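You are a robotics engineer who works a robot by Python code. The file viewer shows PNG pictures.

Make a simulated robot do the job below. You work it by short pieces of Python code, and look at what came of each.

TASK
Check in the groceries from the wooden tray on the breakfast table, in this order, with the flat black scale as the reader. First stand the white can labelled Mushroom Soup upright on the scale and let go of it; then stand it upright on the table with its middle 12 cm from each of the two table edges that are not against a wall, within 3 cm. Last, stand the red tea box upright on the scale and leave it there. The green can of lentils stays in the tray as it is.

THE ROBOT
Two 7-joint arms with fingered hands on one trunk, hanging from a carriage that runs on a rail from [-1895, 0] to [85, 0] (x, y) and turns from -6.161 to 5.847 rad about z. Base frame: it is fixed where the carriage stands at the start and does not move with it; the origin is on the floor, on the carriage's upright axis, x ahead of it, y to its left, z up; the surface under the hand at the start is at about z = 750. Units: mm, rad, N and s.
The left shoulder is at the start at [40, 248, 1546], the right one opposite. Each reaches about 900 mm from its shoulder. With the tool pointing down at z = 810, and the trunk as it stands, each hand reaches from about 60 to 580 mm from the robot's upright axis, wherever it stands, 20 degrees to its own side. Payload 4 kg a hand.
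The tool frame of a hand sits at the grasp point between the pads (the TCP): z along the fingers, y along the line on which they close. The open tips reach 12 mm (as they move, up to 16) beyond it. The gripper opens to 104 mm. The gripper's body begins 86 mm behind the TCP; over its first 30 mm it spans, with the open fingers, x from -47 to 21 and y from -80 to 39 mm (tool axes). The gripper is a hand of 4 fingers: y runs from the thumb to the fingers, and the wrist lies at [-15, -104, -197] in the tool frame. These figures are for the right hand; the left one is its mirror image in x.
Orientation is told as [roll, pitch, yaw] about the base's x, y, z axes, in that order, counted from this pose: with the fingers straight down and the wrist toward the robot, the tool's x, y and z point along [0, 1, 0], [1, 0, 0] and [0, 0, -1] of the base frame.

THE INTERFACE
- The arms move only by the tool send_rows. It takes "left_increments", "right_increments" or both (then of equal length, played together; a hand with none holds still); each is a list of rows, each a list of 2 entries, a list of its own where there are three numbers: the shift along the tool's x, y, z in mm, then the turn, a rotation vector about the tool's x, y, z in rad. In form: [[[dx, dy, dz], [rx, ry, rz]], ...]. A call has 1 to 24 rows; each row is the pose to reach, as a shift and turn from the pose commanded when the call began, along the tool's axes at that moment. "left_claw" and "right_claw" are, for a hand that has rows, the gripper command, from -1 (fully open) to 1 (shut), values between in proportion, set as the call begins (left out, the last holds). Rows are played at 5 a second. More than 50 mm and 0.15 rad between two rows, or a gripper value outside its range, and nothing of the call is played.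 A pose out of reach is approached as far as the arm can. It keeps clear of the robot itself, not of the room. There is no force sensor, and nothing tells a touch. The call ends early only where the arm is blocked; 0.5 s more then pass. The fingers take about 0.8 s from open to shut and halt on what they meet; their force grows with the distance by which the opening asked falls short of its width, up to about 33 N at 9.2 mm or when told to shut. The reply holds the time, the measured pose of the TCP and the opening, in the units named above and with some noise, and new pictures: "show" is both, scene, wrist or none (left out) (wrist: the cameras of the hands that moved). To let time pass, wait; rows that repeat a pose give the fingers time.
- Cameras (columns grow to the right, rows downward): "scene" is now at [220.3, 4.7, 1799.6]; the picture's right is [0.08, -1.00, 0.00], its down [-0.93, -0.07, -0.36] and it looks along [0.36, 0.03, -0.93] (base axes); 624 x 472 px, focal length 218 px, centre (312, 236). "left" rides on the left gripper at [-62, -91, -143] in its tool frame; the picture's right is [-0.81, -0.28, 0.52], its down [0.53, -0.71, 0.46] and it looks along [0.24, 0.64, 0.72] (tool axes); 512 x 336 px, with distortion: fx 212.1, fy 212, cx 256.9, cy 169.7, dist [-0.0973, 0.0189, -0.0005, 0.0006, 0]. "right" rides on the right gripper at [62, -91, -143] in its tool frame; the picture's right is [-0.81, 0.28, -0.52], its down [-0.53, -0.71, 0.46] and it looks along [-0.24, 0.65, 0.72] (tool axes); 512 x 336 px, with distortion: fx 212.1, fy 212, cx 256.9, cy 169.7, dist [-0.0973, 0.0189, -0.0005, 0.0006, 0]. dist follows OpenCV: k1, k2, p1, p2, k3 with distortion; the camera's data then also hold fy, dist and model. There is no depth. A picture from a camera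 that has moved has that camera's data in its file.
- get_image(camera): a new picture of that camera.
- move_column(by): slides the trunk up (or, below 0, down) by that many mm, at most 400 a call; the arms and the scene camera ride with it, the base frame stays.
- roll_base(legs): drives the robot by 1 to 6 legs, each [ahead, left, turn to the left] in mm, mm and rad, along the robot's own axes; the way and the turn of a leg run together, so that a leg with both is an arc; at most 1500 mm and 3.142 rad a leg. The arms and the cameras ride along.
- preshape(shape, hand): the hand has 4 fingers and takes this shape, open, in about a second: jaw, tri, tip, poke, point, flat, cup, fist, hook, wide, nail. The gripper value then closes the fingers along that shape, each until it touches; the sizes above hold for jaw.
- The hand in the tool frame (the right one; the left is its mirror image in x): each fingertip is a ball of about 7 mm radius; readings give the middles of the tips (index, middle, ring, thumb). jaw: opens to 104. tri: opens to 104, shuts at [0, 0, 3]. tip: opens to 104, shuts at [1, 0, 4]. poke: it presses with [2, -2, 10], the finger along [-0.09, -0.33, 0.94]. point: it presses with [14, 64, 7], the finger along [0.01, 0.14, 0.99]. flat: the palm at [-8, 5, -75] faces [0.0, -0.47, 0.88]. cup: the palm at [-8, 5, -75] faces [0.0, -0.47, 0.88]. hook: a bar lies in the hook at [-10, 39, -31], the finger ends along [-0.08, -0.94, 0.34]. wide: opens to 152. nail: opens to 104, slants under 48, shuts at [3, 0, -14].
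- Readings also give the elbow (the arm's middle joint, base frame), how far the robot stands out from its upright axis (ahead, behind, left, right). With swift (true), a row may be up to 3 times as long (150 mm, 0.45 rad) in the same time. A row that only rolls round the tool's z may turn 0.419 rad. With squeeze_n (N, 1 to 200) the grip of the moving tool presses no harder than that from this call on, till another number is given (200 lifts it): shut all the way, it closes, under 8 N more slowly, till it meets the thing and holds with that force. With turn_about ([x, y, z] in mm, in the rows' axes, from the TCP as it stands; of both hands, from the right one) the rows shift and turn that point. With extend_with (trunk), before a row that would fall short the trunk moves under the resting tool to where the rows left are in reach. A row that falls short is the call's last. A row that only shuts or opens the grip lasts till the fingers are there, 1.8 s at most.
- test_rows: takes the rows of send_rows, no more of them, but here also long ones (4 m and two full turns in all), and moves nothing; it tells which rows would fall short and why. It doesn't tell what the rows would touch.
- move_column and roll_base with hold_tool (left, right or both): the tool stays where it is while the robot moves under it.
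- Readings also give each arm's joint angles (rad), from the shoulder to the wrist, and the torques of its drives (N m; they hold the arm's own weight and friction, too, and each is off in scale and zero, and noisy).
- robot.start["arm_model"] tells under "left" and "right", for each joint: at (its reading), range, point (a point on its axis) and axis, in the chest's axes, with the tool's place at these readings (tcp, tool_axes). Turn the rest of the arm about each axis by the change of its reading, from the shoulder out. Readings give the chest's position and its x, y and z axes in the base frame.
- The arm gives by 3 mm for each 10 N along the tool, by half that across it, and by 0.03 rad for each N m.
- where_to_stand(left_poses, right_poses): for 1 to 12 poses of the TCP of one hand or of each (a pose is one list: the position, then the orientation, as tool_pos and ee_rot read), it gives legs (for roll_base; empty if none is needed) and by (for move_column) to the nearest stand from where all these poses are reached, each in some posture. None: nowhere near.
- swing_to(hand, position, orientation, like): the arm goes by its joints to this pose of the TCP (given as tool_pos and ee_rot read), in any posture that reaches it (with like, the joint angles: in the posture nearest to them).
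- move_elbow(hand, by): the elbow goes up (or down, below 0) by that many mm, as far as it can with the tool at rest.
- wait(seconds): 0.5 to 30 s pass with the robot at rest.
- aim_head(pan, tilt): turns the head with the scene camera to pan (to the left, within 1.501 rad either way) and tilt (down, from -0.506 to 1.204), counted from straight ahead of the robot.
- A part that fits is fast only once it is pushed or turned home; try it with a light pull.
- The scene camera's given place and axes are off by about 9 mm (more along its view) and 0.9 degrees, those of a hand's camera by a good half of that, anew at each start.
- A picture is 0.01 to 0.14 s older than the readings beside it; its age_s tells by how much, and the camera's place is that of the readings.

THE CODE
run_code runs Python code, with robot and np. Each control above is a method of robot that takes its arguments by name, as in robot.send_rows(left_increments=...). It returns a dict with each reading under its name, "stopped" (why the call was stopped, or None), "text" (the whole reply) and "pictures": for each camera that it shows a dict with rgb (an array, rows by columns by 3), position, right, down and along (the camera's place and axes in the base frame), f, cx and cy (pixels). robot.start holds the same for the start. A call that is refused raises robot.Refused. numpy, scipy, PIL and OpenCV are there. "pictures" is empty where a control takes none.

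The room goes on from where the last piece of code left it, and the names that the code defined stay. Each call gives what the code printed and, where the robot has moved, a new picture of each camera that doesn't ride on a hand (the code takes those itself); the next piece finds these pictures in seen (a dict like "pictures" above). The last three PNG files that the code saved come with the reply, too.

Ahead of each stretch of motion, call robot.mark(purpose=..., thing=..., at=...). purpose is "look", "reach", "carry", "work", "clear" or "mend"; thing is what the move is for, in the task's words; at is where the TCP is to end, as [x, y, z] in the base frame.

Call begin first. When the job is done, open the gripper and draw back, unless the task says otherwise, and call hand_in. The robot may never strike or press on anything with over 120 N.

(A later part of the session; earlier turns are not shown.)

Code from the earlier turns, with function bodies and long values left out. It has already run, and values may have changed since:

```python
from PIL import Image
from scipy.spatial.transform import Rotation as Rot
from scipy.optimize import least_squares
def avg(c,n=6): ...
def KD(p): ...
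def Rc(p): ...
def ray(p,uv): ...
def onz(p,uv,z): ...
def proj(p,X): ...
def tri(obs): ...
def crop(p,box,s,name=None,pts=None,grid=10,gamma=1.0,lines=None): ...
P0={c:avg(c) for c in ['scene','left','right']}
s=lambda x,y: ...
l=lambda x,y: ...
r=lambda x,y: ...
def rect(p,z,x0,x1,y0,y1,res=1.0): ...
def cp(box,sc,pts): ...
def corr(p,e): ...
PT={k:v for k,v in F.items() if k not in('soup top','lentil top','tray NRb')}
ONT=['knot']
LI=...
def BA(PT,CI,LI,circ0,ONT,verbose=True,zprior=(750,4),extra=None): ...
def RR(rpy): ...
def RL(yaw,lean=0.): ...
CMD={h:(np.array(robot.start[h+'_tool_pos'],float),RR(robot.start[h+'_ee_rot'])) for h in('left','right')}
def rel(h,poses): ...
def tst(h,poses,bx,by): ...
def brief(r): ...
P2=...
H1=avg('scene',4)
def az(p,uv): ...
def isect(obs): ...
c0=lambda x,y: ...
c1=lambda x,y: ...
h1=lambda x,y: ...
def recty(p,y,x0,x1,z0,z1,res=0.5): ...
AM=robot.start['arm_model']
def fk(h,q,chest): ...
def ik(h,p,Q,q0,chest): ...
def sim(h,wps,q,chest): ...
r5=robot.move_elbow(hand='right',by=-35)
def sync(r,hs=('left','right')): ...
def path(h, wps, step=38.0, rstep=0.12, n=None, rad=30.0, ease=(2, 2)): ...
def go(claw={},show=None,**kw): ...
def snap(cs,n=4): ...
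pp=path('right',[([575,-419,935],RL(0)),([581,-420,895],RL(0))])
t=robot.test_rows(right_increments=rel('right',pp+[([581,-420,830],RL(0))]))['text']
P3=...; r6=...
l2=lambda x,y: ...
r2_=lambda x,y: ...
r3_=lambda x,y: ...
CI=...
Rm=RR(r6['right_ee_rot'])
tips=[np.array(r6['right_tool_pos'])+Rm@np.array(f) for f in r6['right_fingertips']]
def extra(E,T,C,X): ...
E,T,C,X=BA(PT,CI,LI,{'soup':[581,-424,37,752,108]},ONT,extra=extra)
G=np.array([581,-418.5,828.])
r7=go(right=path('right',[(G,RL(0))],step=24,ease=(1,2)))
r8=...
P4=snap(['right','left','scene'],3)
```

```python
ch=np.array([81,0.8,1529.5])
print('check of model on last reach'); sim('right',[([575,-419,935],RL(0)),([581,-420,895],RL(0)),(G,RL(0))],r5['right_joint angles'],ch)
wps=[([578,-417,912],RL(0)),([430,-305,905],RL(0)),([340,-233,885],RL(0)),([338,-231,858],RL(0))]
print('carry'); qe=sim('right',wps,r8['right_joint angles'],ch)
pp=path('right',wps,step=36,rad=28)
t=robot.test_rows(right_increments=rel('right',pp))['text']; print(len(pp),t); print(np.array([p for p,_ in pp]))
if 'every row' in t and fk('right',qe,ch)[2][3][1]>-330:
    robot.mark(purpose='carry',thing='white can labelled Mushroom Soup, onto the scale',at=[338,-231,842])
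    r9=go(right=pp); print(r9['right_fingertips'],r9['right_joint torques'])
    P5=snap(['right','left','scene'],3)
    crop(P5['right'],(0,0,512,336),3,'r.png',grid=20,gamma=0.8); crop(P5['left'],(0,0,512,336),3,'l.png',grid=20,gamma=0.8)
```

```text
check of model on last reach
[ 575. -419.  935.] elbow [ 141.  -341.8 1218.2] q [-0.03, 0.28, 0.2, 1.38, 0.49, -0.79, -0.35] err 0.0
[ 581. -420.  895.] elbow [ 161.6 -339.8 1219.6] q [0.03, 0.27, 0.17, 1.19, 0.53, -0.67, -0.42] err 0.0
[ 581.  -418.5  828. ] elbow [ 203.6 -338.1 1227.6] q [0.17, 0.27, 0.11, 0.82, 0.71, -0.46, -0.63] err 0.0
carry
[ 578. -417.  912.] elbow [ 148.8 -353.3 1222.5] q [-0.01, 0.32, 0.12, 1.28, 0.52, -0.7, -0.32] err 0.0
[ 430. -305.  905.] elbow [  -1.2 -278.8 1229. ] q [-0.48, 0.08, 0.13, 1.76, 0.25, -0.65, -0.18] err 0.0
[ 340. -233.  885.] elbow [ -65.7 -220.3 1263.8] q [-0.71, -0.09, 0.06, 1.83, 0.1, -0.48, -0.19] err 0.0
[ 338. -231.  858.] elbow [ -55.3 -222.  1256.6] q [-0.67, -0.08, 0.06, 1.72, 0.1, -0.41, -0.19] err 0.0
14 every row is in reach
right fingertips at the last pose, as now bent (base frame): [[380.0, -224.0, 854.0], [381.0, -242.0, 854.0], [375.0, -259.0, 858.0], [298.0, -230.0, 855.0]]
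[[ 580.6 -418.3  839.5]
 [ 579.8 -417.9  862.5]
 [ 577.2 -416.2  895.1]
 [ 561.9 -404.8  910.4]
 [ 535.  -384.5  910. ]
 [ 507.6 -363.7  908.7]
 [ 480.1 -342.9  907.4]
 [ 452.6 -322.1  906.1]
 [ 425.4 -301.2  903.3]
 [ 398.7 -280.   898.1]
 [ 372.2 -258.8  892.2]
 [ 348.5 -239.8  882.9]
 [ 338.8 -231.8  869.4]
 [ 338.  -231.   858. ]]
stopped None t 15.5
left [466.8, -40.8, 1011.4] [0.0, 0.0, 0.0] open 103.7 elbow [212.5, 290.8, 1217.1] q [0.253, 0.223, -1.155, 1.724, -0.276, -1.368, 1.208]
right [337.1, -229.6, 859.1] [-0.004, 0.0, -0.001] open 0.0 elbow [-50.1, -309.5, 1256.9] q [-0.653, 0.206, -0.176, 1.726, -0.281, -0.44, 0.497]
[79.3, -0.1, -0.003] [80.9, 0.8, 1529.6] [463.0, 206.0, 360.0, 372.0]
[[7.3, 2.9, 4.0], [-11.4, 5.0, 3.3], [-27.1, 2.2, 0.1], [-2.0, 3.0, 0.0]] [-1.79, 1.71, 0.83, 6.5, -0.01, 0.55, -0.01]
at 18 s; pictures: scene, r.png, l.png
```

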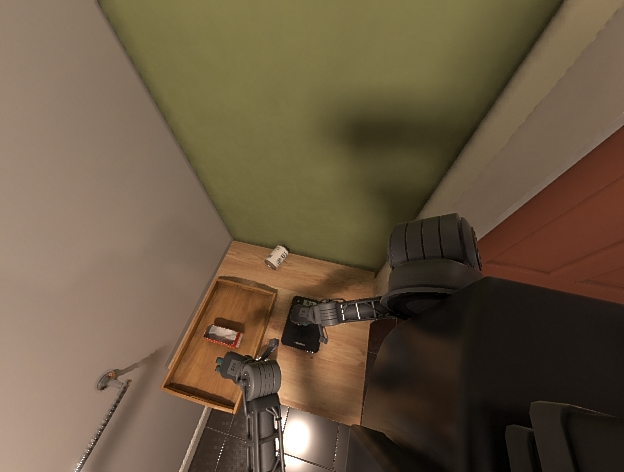

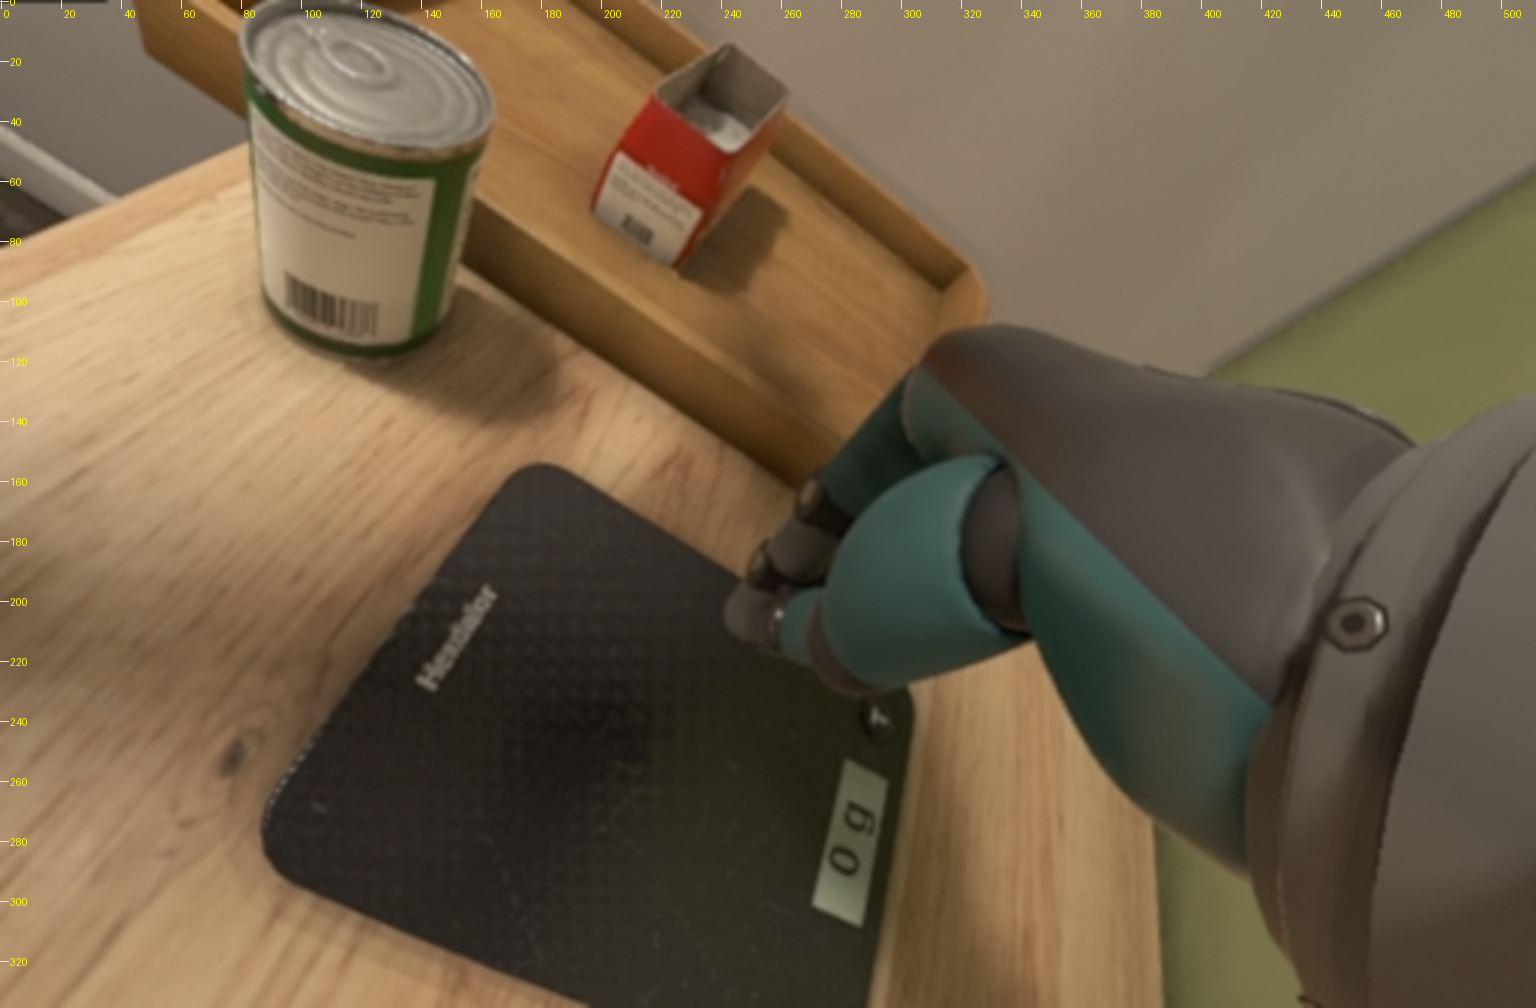

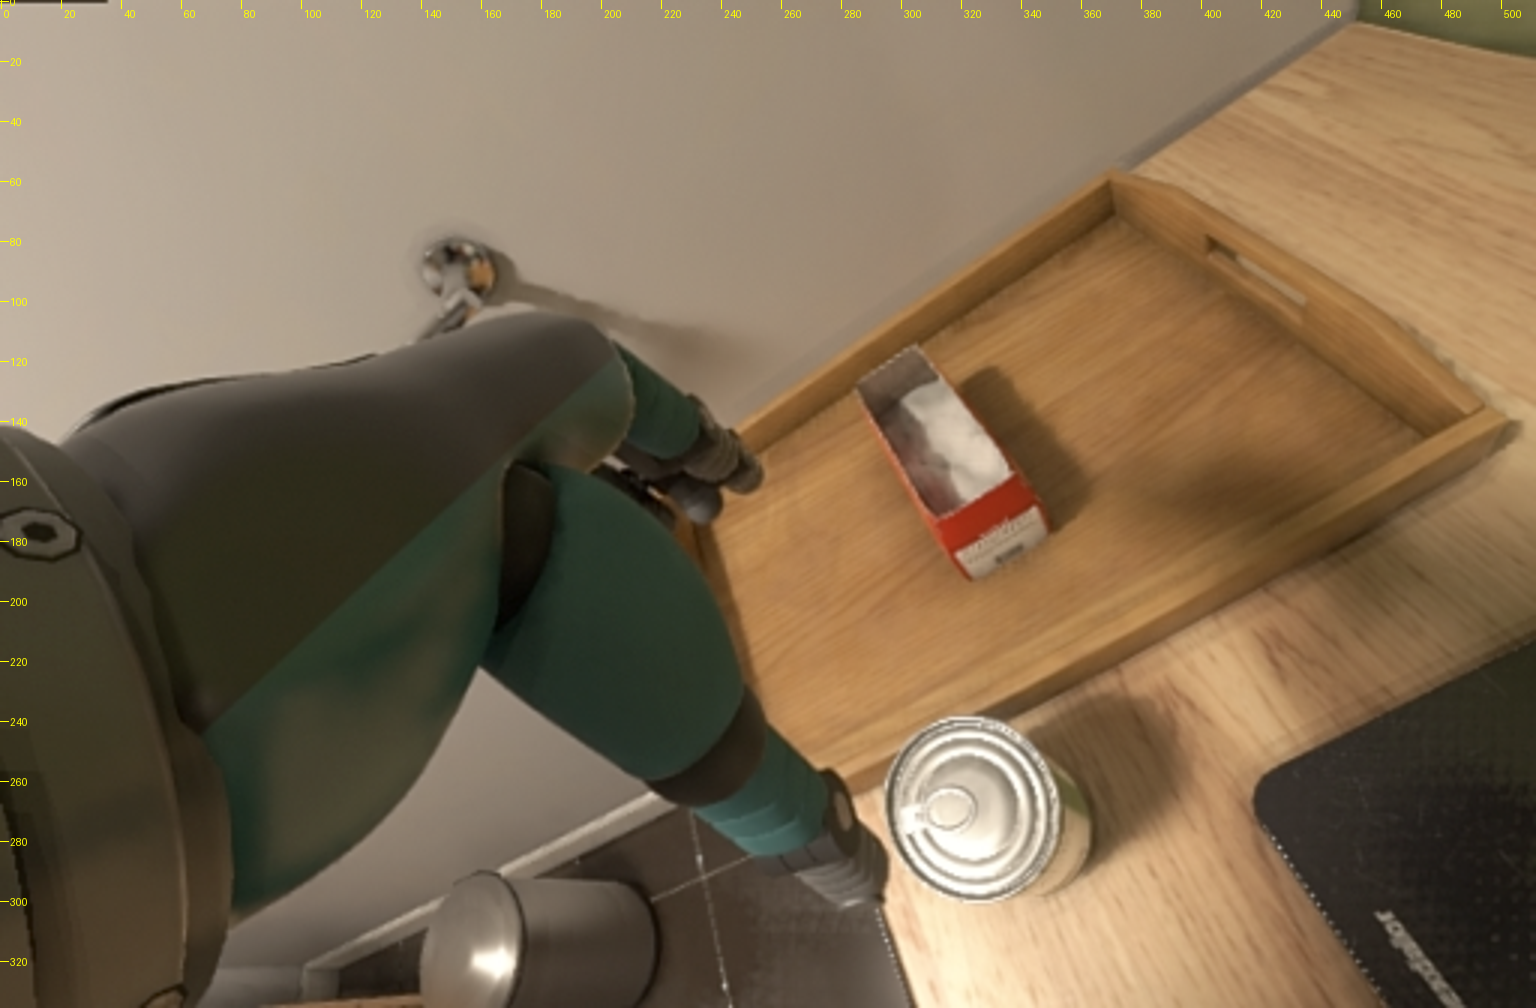

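```python
print(r8['text']); print(r9['text'])
P6=snap(['scene','left','right'],6)
a=crop(P5['scene'],(210,225,330,345),8);b=crop(P6['scene'],(210,225,330,345),8)
Image.fromarray(np.hstack([np.array(a),np.array(b)])).save('s.png')
Image.fromarray(np.hstack([rect(corr(p,E['scene']),788.,350.,850.,-640.,-250.,0.5) for p in (H1,P6['scene'])])).save('a.png')
```

```text
time: 12.3
left_tool_pos: [466.8, -40.8, 1011.4]
left_ee_rot: [0.0, 0.0, 0.0]
left_opening: 103.7
left_shape: jaw
left_fingertips: [[-5.9, 58.3, 2.3], [11.3, 59.1, 3.9], [27.8, 60.3, 0.0], [0.1, -58.9, 2.0]]
left_joint angles: [0.253, 0.225, -1.155, 1.724, -0.276, -1.368, 1.208]
left_joint torques: [5.28, -5.58, 2.08, 8.93, -0.89, 0.37, -0.13]
left_elbow: [212.5, 290.8, 1217.1]
right_tool_pos: [580.5, -418.7, 829.1]
right_ee_rot: [-0.004, 0.002, -0.001]
right_opening: 63.2
right_shape: jaw
right_fingertips: [[7.4, 42.2, 3.9], [-10.8, 42.6, 4.3], [-27.6, 36.8, 0.0], [0.1, -40.1, 3.8]]
right_joint angles: [0.159, 0.304, 0.038, 0.841, 0.709, -0.443, -0.55]
right_joint torques: [9.98, 7.71, 2.21, 5.57, 0.07, 0.72, 0.04]
right_elbow: [201.3, -348.2, 1226.4]
right joints allow a turn about the tool's z of: [1.571, -0.524]
trunk travel left (down, up): [-731.0, 32.0]
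robot x, y, heading: [79.3, -0.1, -0.003]
stands out: [572.0, 94.0, 360.0, 487.0]
chest position: [80.9, 0.8, 1529.6]
chest axes: [[1.0, 0.0, -0.0001], [0.0, 1.0, 0.0], [0.0001, 0.0, 1.0]]
head pan, tilt: [-1.349, 1.002]
time: 15.5
left_tool_pos: [466.8, -40.8, 1011.4]
left_ee_rot: [0.0, 0.0, 0.0]
left_opening: 103.7
left_shape: jaw
left_fingertips: [[-5.9, 58.3, 2.3], [11.3, 59.1, 3.9], [27.8, 60.3, 0.0], [0.1, -58.9, 2.0]]
left_joint angles: [0.253, 0.223, -1.155, 1.724, -0.276, -1.368, 1.208]
left_joint torques: [5.28, -5.39, 2.06, 8.9, -0.9, 0.44, -0.12]
left_elbow: [212.5, 290.8, 1217.1]
right_tool_pos: [337.1, -229.6, 859.1]
right_ee_rot: [-0.004, 0.0, -0.001]
right_opening: 0.0
right_shape: jaw
right_fingertips: [[7.3, 2.9, 4.0], [-11.4, 5.0, 3.3], [-27.1, 2.2, 0.1], [-2.0, 3.0, 0.0]]
right_joint angles: [-0.653, 0.206, -0.176, 1.726, -0.281, -0.44, 0.497]
right_joint torques: [-1.79, 1.71, 0.83, 6.5, -0.01, 0.55, -0.01]
right_elbow: [-50.1, -309.5, 1256.9]
right joints allow a turn about the tool's z of: [0.349, -1.047]
trunk travel left (down, up): [-731.0, 32.0]
robot x, y, heading: [79.3, -0.1, -0.003]
stands out: [463.0, 206.0, 360.0, 372.0]
chest position: [80.9, 0.8, 1529.6]
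chest axes: [[1.0, 0.0, 0.0], [0.0, 1.0, 0.0001], [0.0, -0.0001, 1.0]]
head pan, tilt: [-1.349, 1.002]
at 18 s; pictures: s.png, a.png
```

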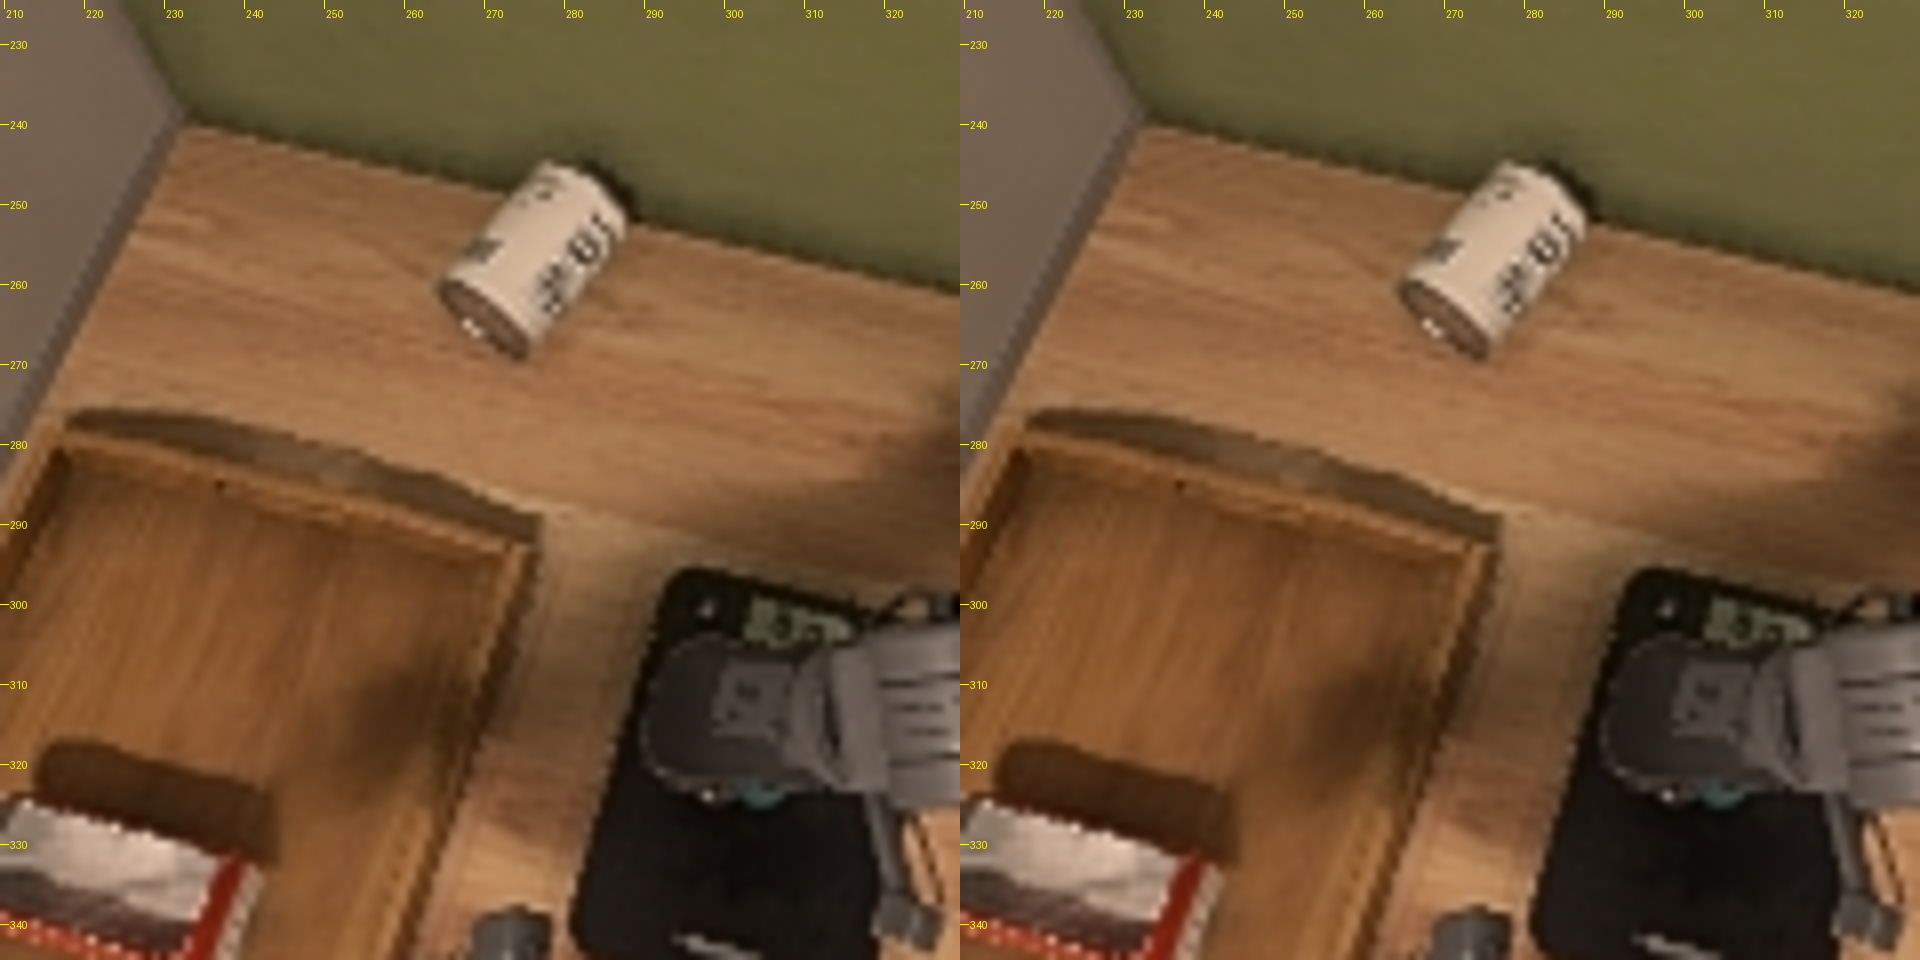

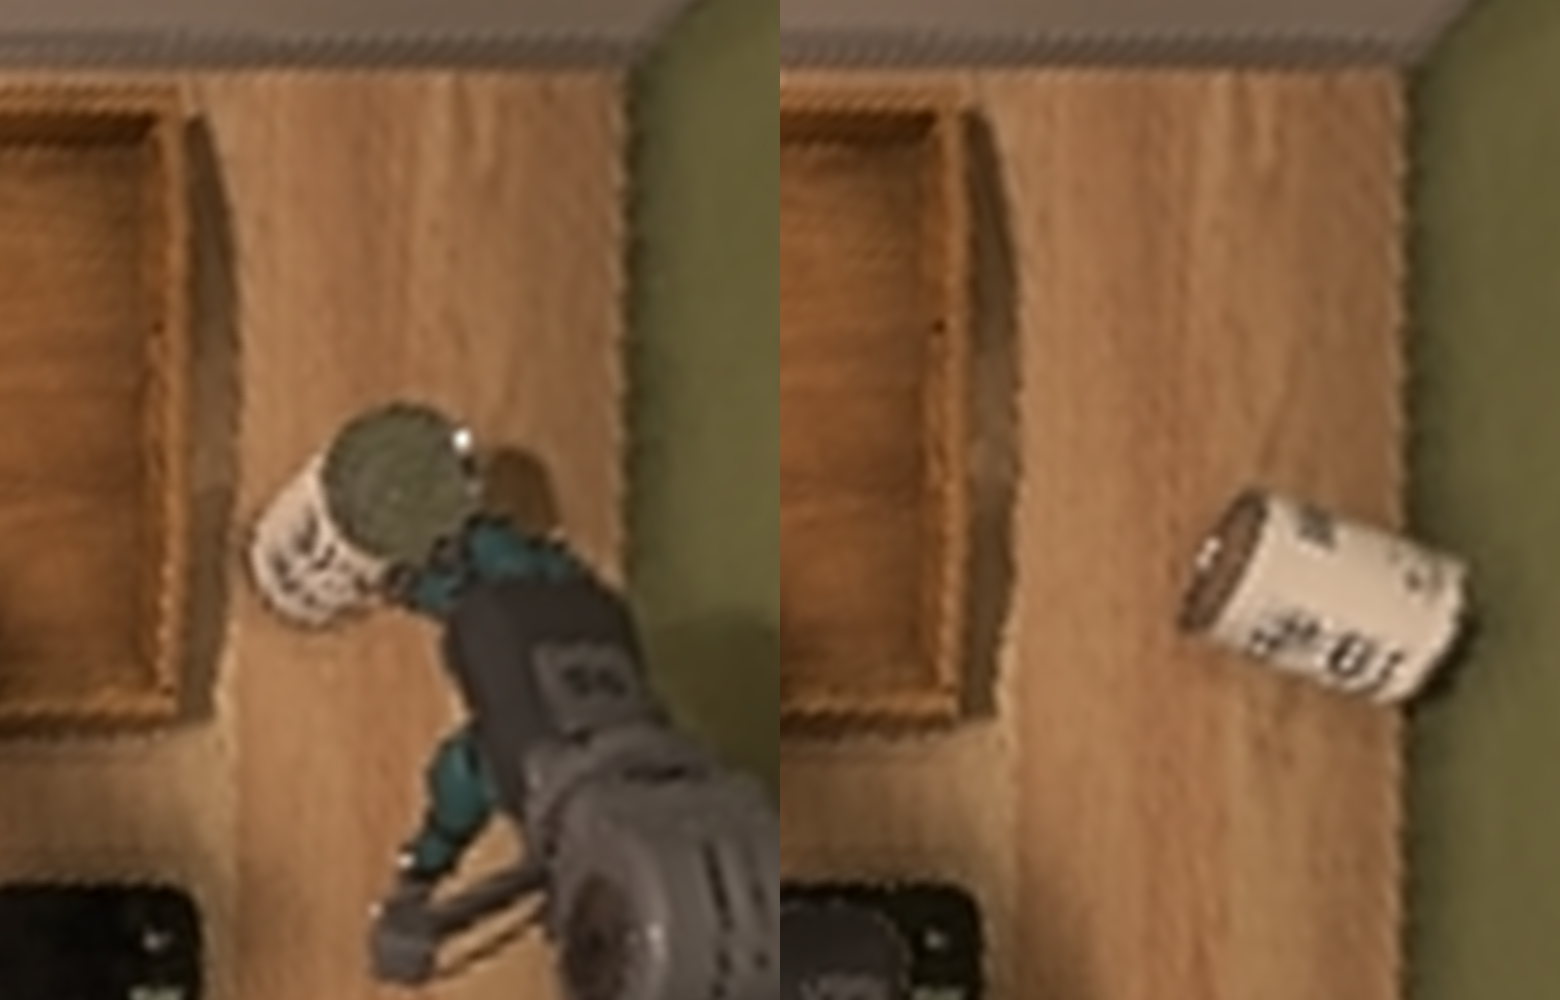

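```python
ZT=750.5; RC=37.8; LC=107.2
def ring(c,ax,rad=RC,n=120):
    ax=np.array(ax,float); ax/=np.linalg.norm(ax); a=np.cross(ax,[0.3,0.1,1.] if abs(ax[2])<.9 else [1.,0,0]); a/=np.linalg.norm(a); b=np.cross(ax,a)
    t=np.linspace(0,2*np.pi,n+1)[:,None]; return np.array(c)+rad*(np.cos(t)*a+np.sin(t)*b)
def pdist(poly,uv):
    a=poly[:-1];d=poly[1:]-a; t=np.clip(((uv-a)*d).sum(1)/(d*d).sum(1),0,1); e=uv-(a+t[:,None]*d); i=np.argmin((e*e).sum(1))
    return (e[i,0]*d[i,1]-e[i,1]*d[i,0])/np.linalg.norm(d[i])
def cylres(c,ax,obs):
    res=[]; ax=np.array(ax)/np.linalg.norm(ax)
    for kind,p,px in obs:
        q=corr(p,E[p['cam']])
        if kind=='side':
            for uv in px:
                d=ray(q,uv); n=np.cross(d,ax); n/=np.linalg.norm(n); res.append((abs((c-q['position'])@n)-(RC-.5))*212/np.linalg.norm(c-q['position']))
        else:
            poly=proj(q,ring(c+ax*LC/2*(1 if kind=='top' else -1),ax))
            res+=[pdist(poly,np.array(uv)) for uv in px]
    return np.array(res)
def fitlying(obs,x0,z=None):
    z=ZT+RC if z is None else z
    o=least_squares(lambda x:cylres(np.array([x[0],x[1],z]),[np.cos(x[2]),np.sin(x[2]),0],obs),x0,loss='soft_l1',x_scale=[1,1,.02])
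    print('centre',o.x[:2],'lid direction deg',round(np.degrees(o.x[2]),1),'rms px',round(np.sqrt(np.mean(o.fun**2)),2)); return o.x
bx=(210,225)
OB=[('bot',P6['scene'],cp(bx,8,[(440,290),(447,315),(470,340),(500,357),(525,360),(455,277),(480,285),(505,305),(525,335)])),
('top',P6['scene'],cp(bx,8,[(543,163),(570,163),(600,180),(622,205),(628,222)])),('side',P6['scene'],cp(bx,8,[(490,220),(580,290),(465,253),(550,328)]))]
xl=fitlying(OB,[549,-520,np.radians(-110)])
ax=np.array([np.cos(xl[2]),np.sin(xl[2]),0]); c=np.array([xl[0],xl[1],ZT+RC]); print('nearest to wall',ring(c+ax*LC/2,ax)[:,1].min())
print('wall corner',isect([h1(462,477),h1(197,0),(P0['scene'],(429,209)),(P0['scene'],(623,26)),(P2['scene'],(435,218)),(P2['scene'],(623,65)),(P5['right'],(0,0))][:6]))
crop(P6['scene'],(255,235,300,280),22,'s.png',grid=5,pts=proj(corr(P6['scene'],E['scene']),np.vstack([ring(c+ax*LC/2,ax,n=24),ring(c-ax*LC/2,ax,n=24)])))
yaw=xl[2]+np.pi/2
print(yaw,robot.test_rows(right_increments=rel('right',[([450,-380,900],RL(yaw/2)),([c[0],c[1],870],RL(yaw)),([c[0],c[1],775],RL(yaw))]))['text'])
```

```text
centre [ 550.9 -522.3] lid direction deg -108.8 rms px 0.65
nearest to wall -585.2331419793722
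wall corner (array([ 825.3, -572.4]), [6.6, -6.7, -2.3, 0.6, 0.9, 0.8])
-0.32874895401139836 right hand would fall short: row 3 (row 3: the arm is stretched; short by 22.0 mm and 0.0 rad; the last pose is in reach with the trunk moved by -100.0 mm; with extend_with the robot looks for a place from which the rows are in reach)
right fingertips at the last pose, as now bent (base frame): [[554.0, -517.0, 773.0], [553.0, -534.0, 772.0], [545.0, -550.0, 776.0], [555.0, -526.0, 776.0]]
at 18 s; pictures: scene, s.png
```

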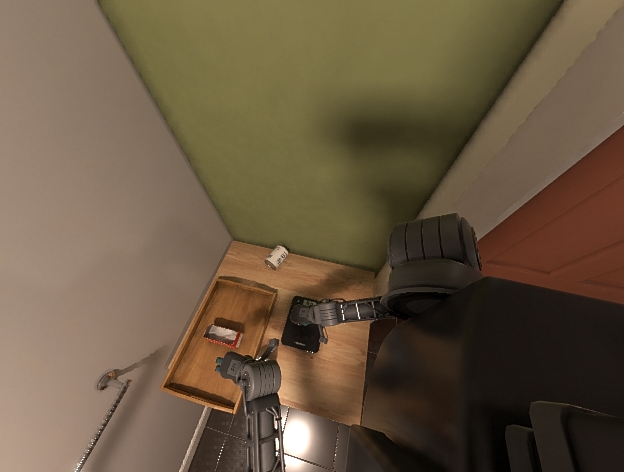

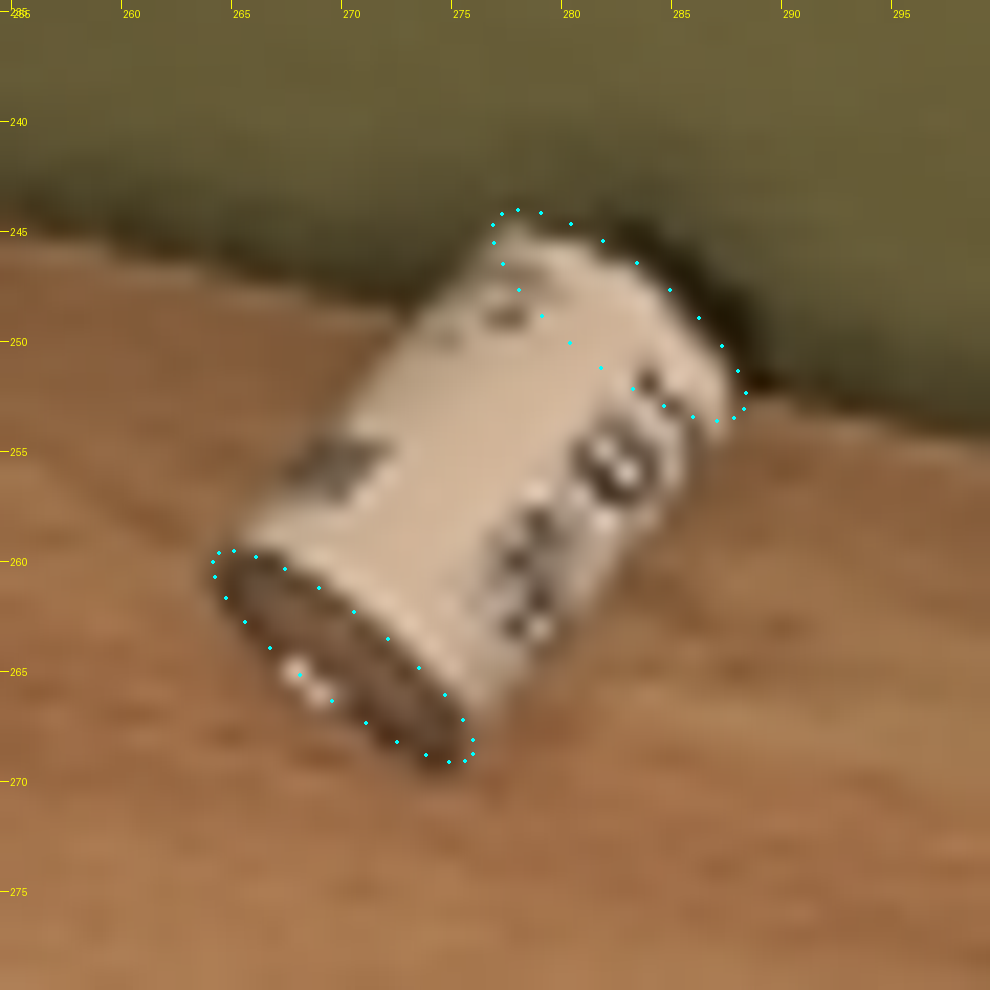

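```python
def Rt(Q,ax,a): return Q@Rot.from_rotvec(np.eye(3)[ax]*a).as_matrix()
QG=Rt(RL(yaw),1,-0.09)   # wrist leans a little away from the wall
print(QG[:,2], QG@np.array([-15,-104,-197]))
GL=c-ax*11; GL[2]=776
pre=GL-QG[:,2]*88
q=sim('right',[([450,-380,885],RL(yaw/2)),(pre,QG)],r9['right_joint angles'],ch)
for dz in (30,60,95,130): q,e=ik('right',pre,QG,q,ch-[0,0,dz])
ch2=ch-[0,0,130]; print('lowered',fk('right',q,ch2)[2][3],q.round(2).tolist())
q=sim('right',[(GL,QG),(GL+[0,30,75],QG),([510,-380,865],QG),([450,-300,860],QG),([400,-260,850],QG),([330,-224,820],Rt(RL(0),1,-0.09)),([330,-224,790],Rt(RL(0),1,-0.09)),([330,-224,880],RL(0)),([420,-330,920],RL(0)),([480,-430,920],RL(0))],q,ch2)
print('LEFT'); q=np.array(r9['left_joint angles'])
for dz in (30,60,95,130): q,e=ik('left',*CMD['left'],q,ch-[0,0,dz])
print('lowered',fk('left',q,ch2)[2][3],q.round(2).tolist())
QL=Rt(RL(0),1,0.2); print(QL[:,2])
def up(Q,a): return Q@Rot.from_rotvec([0,a,0]).as_matrix()
QS=Rt(QL,1,-np.pi/2); print(QS.T)
q=sim('left',[([330,-250,880],QL),([330,-250,790],QL),([330,-245,850],Rt(QL,1,-np.pi/4)),([330,-245,835],QS),([155,-70,840],QS),([155,-70,820],QS),([155,0,900],QS),([400,-30,950],RL(-0.8,0.15)),([640,-108,900],RL(-np.pi/2,0.3)),([640,-108,805],RL(-np.pi/2,0.3))],q,ch2)
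```

```text
[-0.  -0.1 -1. ] [-97.5  36.2 197.6]
[ 450. -380.  885.] elbow [  37.3 -400.7 1254.3] q [-0.4, 0.5, -0.11, 1.59, 0.12, -0.54, 0.52] err 0.0
[ 557.  -504.4  863.6] elbow [ 166.2 -406.  1248.4] q [0.05, 0.53, -0.17, 1.04, 0.22, -0.49, 0.44] err 0.0
lowered [ 117.3 -455.3 1148.4] [-0.14, 0.7, -0.04, 1.55, 0.32, -0.83, 0.5]
[ 554.4 -511.9  776. ] elbow [ 143.  -427.  1128.4] q [-0.03, 0.6, -0.13, 1.23, 0.26, -0.6, 0.45] err 0.0
[ 554.4 -481.9  851. ] elbow [ 115.1 -441.7 1137.8] q [-0.14, 0.65, -0.06, 1.56, 0.25, -0.83, 0.53] err 0.0
[ 510. -380.  865.] elbow [  69.5 -406.4 1119.6] q [-0.29, 0.52, -0.09, 1.85, 0.0, -1.0, 0.67] err 0.0
[ 450. -300.  860.] elbow [  19.8 -368.1 1114.1] q [-0.44, 0.4, -0.19, 2.02, -0.24, -1.06, 0.78] err 0.0
[ 400. -260.  850.] elbow [ -20.  -346.5 1122.9] q [-0.57, 0.33, -0.25, 2.08, -0.41, -1.04, 0.86] err 0.0
[ 330. -224.  820.] elbow [ -53.  -384.3 1160.3] q [-0.73, 0.47, -0.35, 2.08, -0.46, -0.78, 0.82] err 0.0
[ 330. -224.  790.] elbow [ -47.7 -373.7 1150.8] q [-0.69, 0.43, -0.36, 1.97, -0.5, -0.71, 0.84] err 0.0001
[ 330. -224.  880.] elbow [ -57.  -419.4 1187.4] q [-0.8, 0.58, -0.28, 2.28, -0.29, -0.83, 0.81] err 0.0
[ 420. -330.  920.] elbow [  17.5 -501.3 1223.2] q [-0.68, 0.9, -0.05, 2.22, 0.2, -0.81, 0.76] err 0.0
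[ 480. -430.  920.] elbow [  70.8 -541.  1267. ] q [-0.58, 1.13, -0.01, 1.96, 0.55, -0.61, 0.65] err 0.0
LEFT
lowered [ 238.7  285.  1097.7] [0.33, 0.19, -1.09, 2.02, -0.19, -1.7, 1.06]
[ 0.   0.2 -1. ]
[[ 0.   0.2 -1. ]
 [ 1.   0.   0. ]
 [ 0.  -1.  -0.2]]
[ 330. -250.  880.] elbow [ 194.    94.  1122.3] q [0.25, -0.4, -1.5, 1.0, -0.44, -1.62, 1.43] err 0.1444
[ 330. -250.  790.] elbow [ 191.7   93.9 1121.7] q [0.25, -0.4, -1.57, 0.63, -0.41, -1.39, 1.6] err 0.4411
[ 330. -245.  850.] elbow [ 196.3  219.4 1083.8] q [0.23, 0.0, -1.54, 1.43, -0.53, -0.97, 2.0] err 0.0
[ 330. -245.  835.] elbow [ 235.4  222.6 1095.4] q [0.39, 0.01, -1.89, 1.01, -1.57, -0.8, 3.0] err 0.6098
[155. -70. 840.] elbow [ 208.5  346.  1100.8] q [0.35, 0.37, -2.28, 1.43, -1.57, -1.24, 3.0] err 0.5042
[155. -70. 820.] elbow [ 204.7  333.3 1096. ] q [0.33, 0.33, -2.29, 1.34, -1.57, -1.25, 3.0] err 0.5505
[155.   0. 900.] elbow [ 244.8  404.8 1141.3] q [0.53, 0.56, -2.46, 1.75, -1.57, -1.34, 3.0] err 0.4471
[400. -30. 950.] elbow [ 406.   359.4 1286.2] q [1.25, 0.42, -2.16, 2.15, 0.05, -1.09, 1.48] err 0.0001
[ 640. -108.  900.] elbow [ 435.4  180.8 1347.3] q [1.49, -0.16, -2.57, 1.03, 0.41, 0.15, 1.09] err 0.0109
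[ 640. -108.  805.] elbow [ 384.1  150.2 1234.4] q [1.09, -0.26, -2.57, 0.48, 0.18, 0.33, 1.17] err 0.0001
at 18 s; pictures: none, as the robot has not moved
```

```python
sync(r9,['left'])
def side(az_deg,pitch,h='left'):
    # fingers point to azimuth az, dipped by pitch, index finger on top
    a=np.radians(az_deg); z=np.array([np.cos(a)*np.cos(pitch),np.sin(a)*np.cos(pitch),-np.sin(pitch)])
    upv=np.array([np.cos(a)*np.sin(pitch),np.sin(a)*np.sin(pitch),np.cos(pitch)]); x=-upv if h=='left' else upv
    return np.array([x,np.cross(z,x),z]).T
import re
def short(t): 
    t=t.split('\n')[0]; return 'OK' if 'every row' in t else t[26:190]
for by in (-130,-200):
  for psi in (-45,-75):
    for az_ in (-90,-60,-30,0):
        QL=Rt(RL(np.radians(psi)),1,0.2)
        W=[([330,-240,880],QL),([330,-240,790],QL),([330,-240,840],QL),([330,-240,870],side(az_,0.2)),([330,-240,835],side(az_,0.2)),([155,-61,840],side(az_,0.2)),([155,-61,820],side(az_,0.2))]
        print(by,psi,az_,short(tst('left',W,0,by)))
```

```text
-130 -45 -90 : row 1, 2, 3, 4, 5 (row 1: the arm would meet the robot's body; short by 9.0 mm and 0.035 rad; another posture of the arm reaches the last pose; with extend_with t
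-130 -45 -60 : row 1, 2, 3, 4, 5, 6, 7 (row 1: the arm would meet the robot's body; short by 9.0 mm and 0.035 rad; another posture of the arm reaches the last pose; with extend_
-130 -45 -30 : row 1, 2, 3, 4, 5, 6, 7 (row 1: the arm would meet the robot's body; short by 9.0 mm and 0.035 rad; the last pose is in reach with the trunk moved by -50.0 mm; wi
-130 -45 0 : row 1, 2, 3, 4, 5, 6, 7 (row 1: the arm would meet the robot's body; short by 9.0 mm and 0.035 rad; no clear posture reaches the last pose from here; with extend_
-130 -75 -90 : row 2, 4 (row 2: the arm would meet the other arm; short by 49.0 mm and 0.0 rad; another posture of the arm reaches the last pose; with extend_with the robot look
-130 -75 -60 : row 2, 4, 5, 6, 7 (row 2: the arm would meet the other arm; short by 49.0 mm and 0.0 rad; another posture of the arm reaches the last pose; with extend_with the r
-130 -75 -30 : row 2, 4, 5, 6, 7 (row 2: the arm would meet the other arm; short by 49.0 mm and 0.0 rad; the last pose is in reach with the trunk moved by -50.0 mm; with extend_
-130 -75 0 : row 2, 4, 5, 6, 7 (row 2: the arm would meet the other arm; short by 49.0 mm and 0.0 rad; no clear posture reaches the last pose from here; with extend_with the r
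-200 -45 -90 : row 2, 4, 5, 6 (row 2: the arm would meet the other arm; short by 18.0 mm and 0.0 rad; another posture of the arm reaches the last pose; with extend_with the robo
-200 -45 -60 : row 2, 4, 5, 6, 7 (row 2: the arm would meet the other arm; short by 18.0 mm and 0.0 rad; another posture of the arm reaches the last pose; with extend_with the r
-200 -45 -30 : row 2, 4, 5, 6, 7 (row 2: the arm would meet the other arm; short by 18.0 mm and 0.0 rad; another posture of the arm reaches the last pose; with extend_with the r
-200 -45 0 : row 2, 4, 5, 6, 7 (row 2: the arm would meet the other arm; short by 18.0 mm and 0.0 rad; no clear posture reaches the last pose from here; it does with the tool 
-200 -75 -90 : row 4, 5, 6 (row 4: the arm would meet the other arm; short by 15.0 mm and 1.012 rad; another posture of the arm reaches the last pose; with extend_with the robot
-200 -75 -60 : row 4, 5, 6, 7 (row 4: the arm would meet the other arm; short by 19.0 mm and 1.449 rad; another posture of the arm reaches the last pose; with extend_with the ro
-200 -75 -30 : row 4, 5, 6, 7 (row 4: the arm would meet the other arm; short by 21.0 mm and 1.815 rad; another posture of the arm reaches the last pose; with extend_with the ro
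-200 -75 0 : row 4, 5, 6, 7 (row 4: the arm would meet the other arm; short by 22.0 mm and 2.217 rad; no clear posture reaches the last pose from here; it does with the tool t
at 18 s; pictures: scene
```

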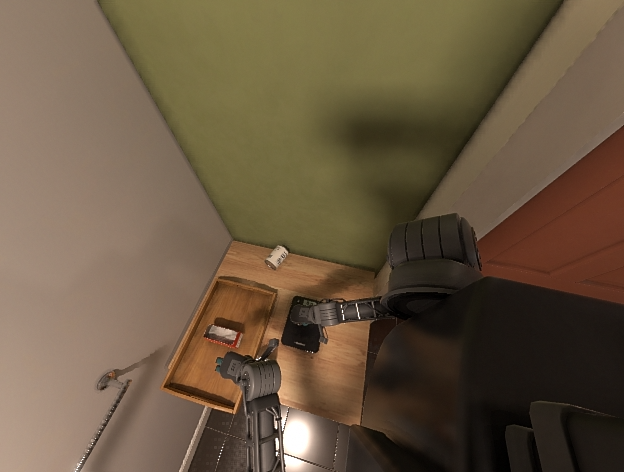

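```python
def ikel(h,p,Q,el,q0,chest):
    def e(q):
        a,B,pts=fk(h,q,chest); return np.r_[(p-a)/300,Rot.from_matrix(Q@B.T).as_rotvec(),(el-pts[3])/3000]
    o=least_squares(e,q0,method='lm',max_nfev=200); return o.x,np.abs(o.fun[:6]).max()
def wrap(a): return (a+np.pi)%(2*np.pi)-np.pi
def postures(h,p,Q,chest,sw=(-30,-15,0,15,30,45,60,75)):
    p=np.array(p,float); sg=1 if h=='left' else -1
    _,Q0,pts=fk(h,AM[h]['at'],chest); t0=fk(h,AM[h]['at'],chest)[0]
    w=p+Q@(Q0.T@(pts[5]-t0)); sh=pts[1]; a=np.linalg.norm(pts[3]-sh); b=np.linalg.norm(pts[5]-pts[3]); d=np.linalg.norm(w-sh)
    if d>a+b-2: return d,[]
    u=(w-sh)/d; x=(a*a-b*b+d*d)/(2*d); rr=np.sqrt(a*a-x*x)
    side_=np.array([0,sg,0.]); side_-=u*(side_@u); side_/=np.linalg.norm(side_); back=np.cross(side_,u)*sg
    if back[0]+back[2]>0: back=-back
    out=[]; q=np.array([0,0.3,0,1.4,0,-0.8,0.])
    for s_ in sw:
        el=sh+u*x+rr*(np.cos(np.radians(s_))*back+np.sin(np.radians(s_))*side_)
        q,err=ikel(h,p,Q,el,q,chest); qq=wrap(q)
        if qq[5]>0: qq[4]=wrap(qq[4]+np.pi); qq[5]=-qq[5]; qq[6]=wrap(qq[6]+np.pi)
        out.append((s_,el,qq,err))
    return d,out
def rep(h,p,Q,chest,**k):
    d,o=postures(h,p,Q,chest,**k); print('  dist',round(d))
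    for s_,el,q,err in o: print('   ',s_,el.round(),q.round(2).tolist(),'' if err<2e-3 else 'ERR')
chB=np.array([81,0,1380.])
for az_ in (-120,-90,-60,-30):
    print('left side az',az_,'scale'); rep('left',[330,-240,835],side(az_,0.25),chB,sw=(-40,-20,0,20,40,60))
    print('corner'); rep('left',[155,-61,820],side(az_,0.25),chB,sw=(-40,-20,0,20,40,60))
```

```text
left side az -120 scale
  dist 616
    -40 [ 107.   38. 1131.] [-0.17, -0.74, 0.37, 1.05, 0.72, -1.23, -0.92] 
    -20 [  92.   77. 1104.] [-0.22, -0.56, 0.04, 1.05, 0.98, -1.11, -0.8] 
    0 [  92.  121. 1081.] [-0.2, -0.38, -0.25, 1.05, 1.24, -0.96, -0.71] 
    20 [ 108.  165. 1065.] [-0.12, -0.21, -0.52, 1.05, 1.52, -0.79, -0.67] 
    40 [ 139.  204. 1058.] [-0.01, -0.07, -0.81, 1.05, 1.85, -0.62, -0.7] 
    60 [ 179.  233. 1060.] [0.14, 0.04, -1.1, 1.05, 2.29, -0.48, -0.85] 
corner
  dist 535
    -40 [ -21.   75. 1144.] [2.7, -2.62, 0.52, -1.15, -2.24, -1.52, -1.21] 
    -20 [ -56.  136. 1130.] [2.62, -2.81, 0.2, -1.15, -1.95, -1.36, -1.12] 
    0 [ -68.  207. 1118.] [2.61, -3.0, -0.09, -1.15, -1.67, -1.19, -1.08] 
    20 [ -55.  277. 1107.] [2.66, 3.09, -0.38, -1.15, -1.36, -1.01, -1.09] 
    40 [ -18.  339. 1099.] [2.76, 2.92, -0.68, -1.15, -1.01, -0.84, -1.17] 
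    60 [  38.  385. 1096.] [2.91, 2.79, -1.02, -1.15, -0.58, -0.71, -1.35] 
left side az -90 scale
  dist 598
    -40 [  40.   19. 1163.] [-0.48, -0.81, 0.26, 1.17, 1.22, -0.93, -1.22] 
    -20 [  18.   61. 1134.] [-0.51, -0.61, -0.04, 1.17, 1.48, -0.75, -1.17] 
    0 [  14.  109. 1106.] [-0.47, -0.41, -0.31, 1.17, 1.8, -0.56, -1.19] 
    20 [  29.  157. 1081.] [-0.38, -0.23, -0.57, 1.17, 2.25, -0.4, -1.37] 
    40 [  61.  199. 1064.] [-0.25, -0.08, -0.84, 1.17, 2.99, -0.3, -1.84] 
    60 [ 106.  230. 1055.] [-0.09, 0.03, -1.12, 1.17, -2.46, -0.35, -2.4] 
corner
  dist 543
    -40 [ -63.   67. 1182.] [-0.85, -0.63, 0.39, 1.47, 1.39, -1.35, -1.24] 
    -20 [-100.  127. 1173.] [-0.92, -0.39, 0.1, 1.47, 1.66, -1.13, -1.23] 
    0 [-114.  195. 1161.] [-0.91, -0.15, -0.15, 1.47, 1.96, -0.91, -1.29] 
    20 [-104.  263. 1144.] [-0.85, 0.08, -0.4, 1.47, 2.34, -0.72, -1.46] 
    40 [ -70.  323. 1127.] [-0.72, 0.29, -0.67, 1.47, 2.86, -0.6, -1.78] 
    60 [ -18.  367. 1110.] [-0.53, 0.45, -1.0, 1.47, -2.83, -0.61, -2.17] 
left side az -60 scale
  dist 632
    -40 [  34.    7. 1179.] [-0.54, -0.87, 0.29, 0.93, 2.04, -0.9, -1.91] 
    -20 [  14.   37. 1156.] [-0.57, -0.71, -0.04, 0.93, 2.44, -0.78, -2.04] 
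    0 [   7.   71. 1131.] [-0.53, -0.55, -0.33, 0.93, 2.9, -0.72, -2.23] 
    20 [  16.  105. 1107.] [-0.45, -0.4, -0.6, 0.93, -2.9, -0.71, -2.46] 
    40 [  38.  135. 1086.] [-0.34, -0.28, -0.87, 0.93, -2.44, -0.78, -2.66] 
    60 [  72.  158. 1071.] [-0.2, -0.2, -1.15, 0.93, -2.04, -0.9, -2.78] 
corner
  dist 581
    -40 [ -70.   51. 1205.] [-0.94, -0.69, 0.36, 1.27, 1.95, -1.25, -1.58] 
    -20 [-105.  100. 1197.] [-0.99, -0.48, 0.06, 1.27, 2.29, -1.08, -1.7] 
    0 [-120.  157. 1181.] [-0.98, -0.26, -0.21, 1.27, 2.67, -0.95, -1.88] 
    20 [-116.  214. 1159.] [-0.9, -0.06, -0.48, 1.27, 3.1, -0.9, -2.12] 
    40 [ -91.  264. 1133.] [-0.78, 0.11, -0.76, 1.27, -2.74, -0.94, -2.37] 
    60 [ -50.  301. 1108.] [-0.61, 0.24, -1.06, 1.27, -2.35, -1.05, -2.56] 
left side az -30 scale
  dist 702
corner
  dist 635
    -40 [ -43.   36. 1195.] [-0.62, -0.66, -2.6, -0.54, -0.63, -1.55, -2.02] 
    -20 [ -68.   68. 1186.] [-0.66, -0.57, -2.96, -0.54, -0.29, -1.51, -2.1] 
    0 [ -82.  104. 1169.] [-0.66, -0.47, 2.99, -0.54, 0.05, -1.5, -2.19] 
    20 [ -81.  140. 1149.] [-0.63, -0.38, 2.67, -0.54, 0.4, -1.52, -2.28] 
    40 [ -68.  172. 1125.] [-0.57, -0.3, 2.35, -0.54, 0.73, -1.57, -2.36] 
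    60 [ -42.  196. 1102.] [-0.49, -0.25, 2.04, -0.55, 1.07, -1.64, -2.41]
at 18 s; pictures: none, as the robot has not moved
```

```python
def simrows(h,pp,q,chest):
    out=[]
    for p,Q in pp:
        q,e=ik(h,p,Q,q,chest); el=fk(h,q,chest)[2][3]
        dx=max(el[0]-15,-90-el[0],0); dy=max(el[1]+450,0); out.append((p,el,np.hypot(dx,dy),q,e))
    return out
pre=GL-QG[:,2]*135
wps=[([470,-262,895],RL(0)),([548,-370,915],RL(yaw*0.5)),(pre,QG)]
pp=path('right',wps,step=38,rad=50)
o=simrows('right',pp,r9['right_joint angles'],ch)
for p,el,d,q,e in o: print(p,el,round(d),round(e,4))
print(robot.test_rows(right_increments=rel('right',pp))['text'])
print(tst('right',[(pre,QG),(GL,QG),(GL-[0,0,8],QG)],0,-50))
```

```text
[ 349.6 -233.7  861.2] [ -40.2 -316.5 1254.8] 133 0.0
[ 372.7 -239.1  867.7] [ -24.3 -326.3 1248.6] 124 0.0
[ 407.4 -247.3  877.4] [   1.1 -339.  1240.6] 111 0.0
[ 441.2 -256.8  886.9] [  27.4 -350.3 1234.7] 100 0.0
[ 470.6 -273.4  894.9] [  51.  -362.2 1232.6] 95 0.0
[ 495.4 -297.5  901.5] [  69.3 -369.  1231.5] 98 0.0
[ 516.9 -326.9  907. ] [  86.3 -378.2 1233. ] 101 0.0
[ 535.2 -357.7  911.4] [ 101.9 -387.3 1235.7] 107 0.0
[ 547.1 -391.   913.4] [ 113.8 -395.  1239. ] 113 0.0
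[ 552.5 -426.8  913. ] [ 122.3 -402.  1242.6] 118 0.0
[ 555.4 -463.6  911.7] [ 130.7 -408.9 1246.5] 123 0.0
[ 557.4 -488.1  910.9] [ 137.5 -413.1 1249.3] 128 0.0
[ 558.3 -500.4  910.5] [ 141.3 -415.  1250.7] 131 0.0
every row is in reach
right fingertips at the last pose, as now bent (base frame): [[561.0, -495.0, 908.0], [560.0, -512.0, 908.0], [552.0, -527.0, 914.0], [562.0, -503.0, 912.0]]
every row is in reach
at 18 s; pictures: scene
```

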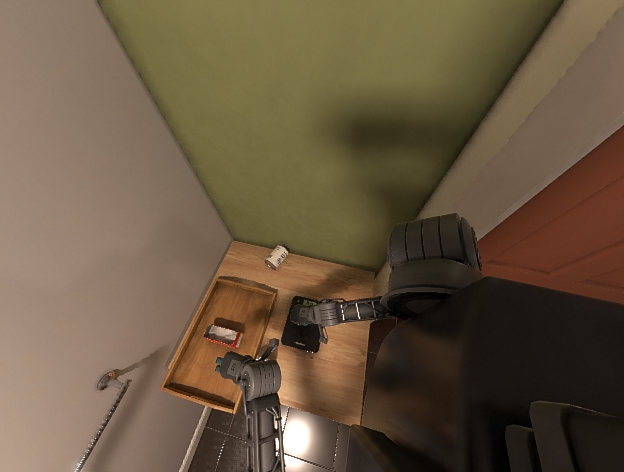

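```python
robot.mark(purpose='mend',thing='white can labelled Mushroom Soup, lying by the wall',at=GL.round().tolist())
r10=go(right=pp,claw={'right':-1},squeeze_n=200)
if r10['stopped'] is None:
    r11=robot.move_column(by=-50); brief(r11); sync(r11); print(r11['right_joint torques'])
    P7=snap(['right','scene','left'],4)
    q=corr(P7['right'],E['right'])
    crop(P7['right'],(130,110,370,336),5,'r.png',pts=proj(q,np.vstack([ring(c+ax*LC/2,ax,n=36),ring(c-ax*LC/2,ax,n=36)])),gamma=0.7)
    crop(P7['right'],(0,0,512,336),3,'r2.png',grid=20,gamma=0.8)
```

```text
stopped None t 20.9
left [466.9, -40.4, 1011.4] [0.0, 0.0, 0.0] open 103.7 elbow [212.5, 290.8, 1217.1] q [0.253, 0.225, -1.155, 1.724, -0.276, -1.368, 1.208]
right [557.6, -499.5, 911.7] [-0.09, -0.002, -0.331] open 96.6 elbow [140.3, -407.8, 1247.6] q [-0.042, 0.527, -0.051, 1.269, 0.216, -0.648, 0.394]
[79.3, -0.1, -0.003] [80.9, 1.0, 1529.6] [550.0, 94.0, 361.0, 555.0]
stopped None t 22.5
left [467.0, -41.2, 960.9] [0.0, 0.0, 0.0] open 103.7 elbow [212.5, 294.5, 1168.2] q [0.253, 0.225, -1.155, 1.726, -0.276, -1.37, 1.208]
right [558.1, -499.3, 862.1] [-0.092, -0.002, -0.331] open 96.6 elbow [137.6, -414.4, 1199.7] q [-0.04, 0.541, -0.07, 1.269, 0.216, -0.646, 0.417]
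[79.3, -0.1, -0.003] [81.2, 0.4, 1479.5] [550.0, 94.0, 361.0, 555.0]
[7.95, 9.52, 4.53, 5.52, -0.16, 0.74, 0.0]
at 28 s; pictures: scene, r.png, r2.png
```

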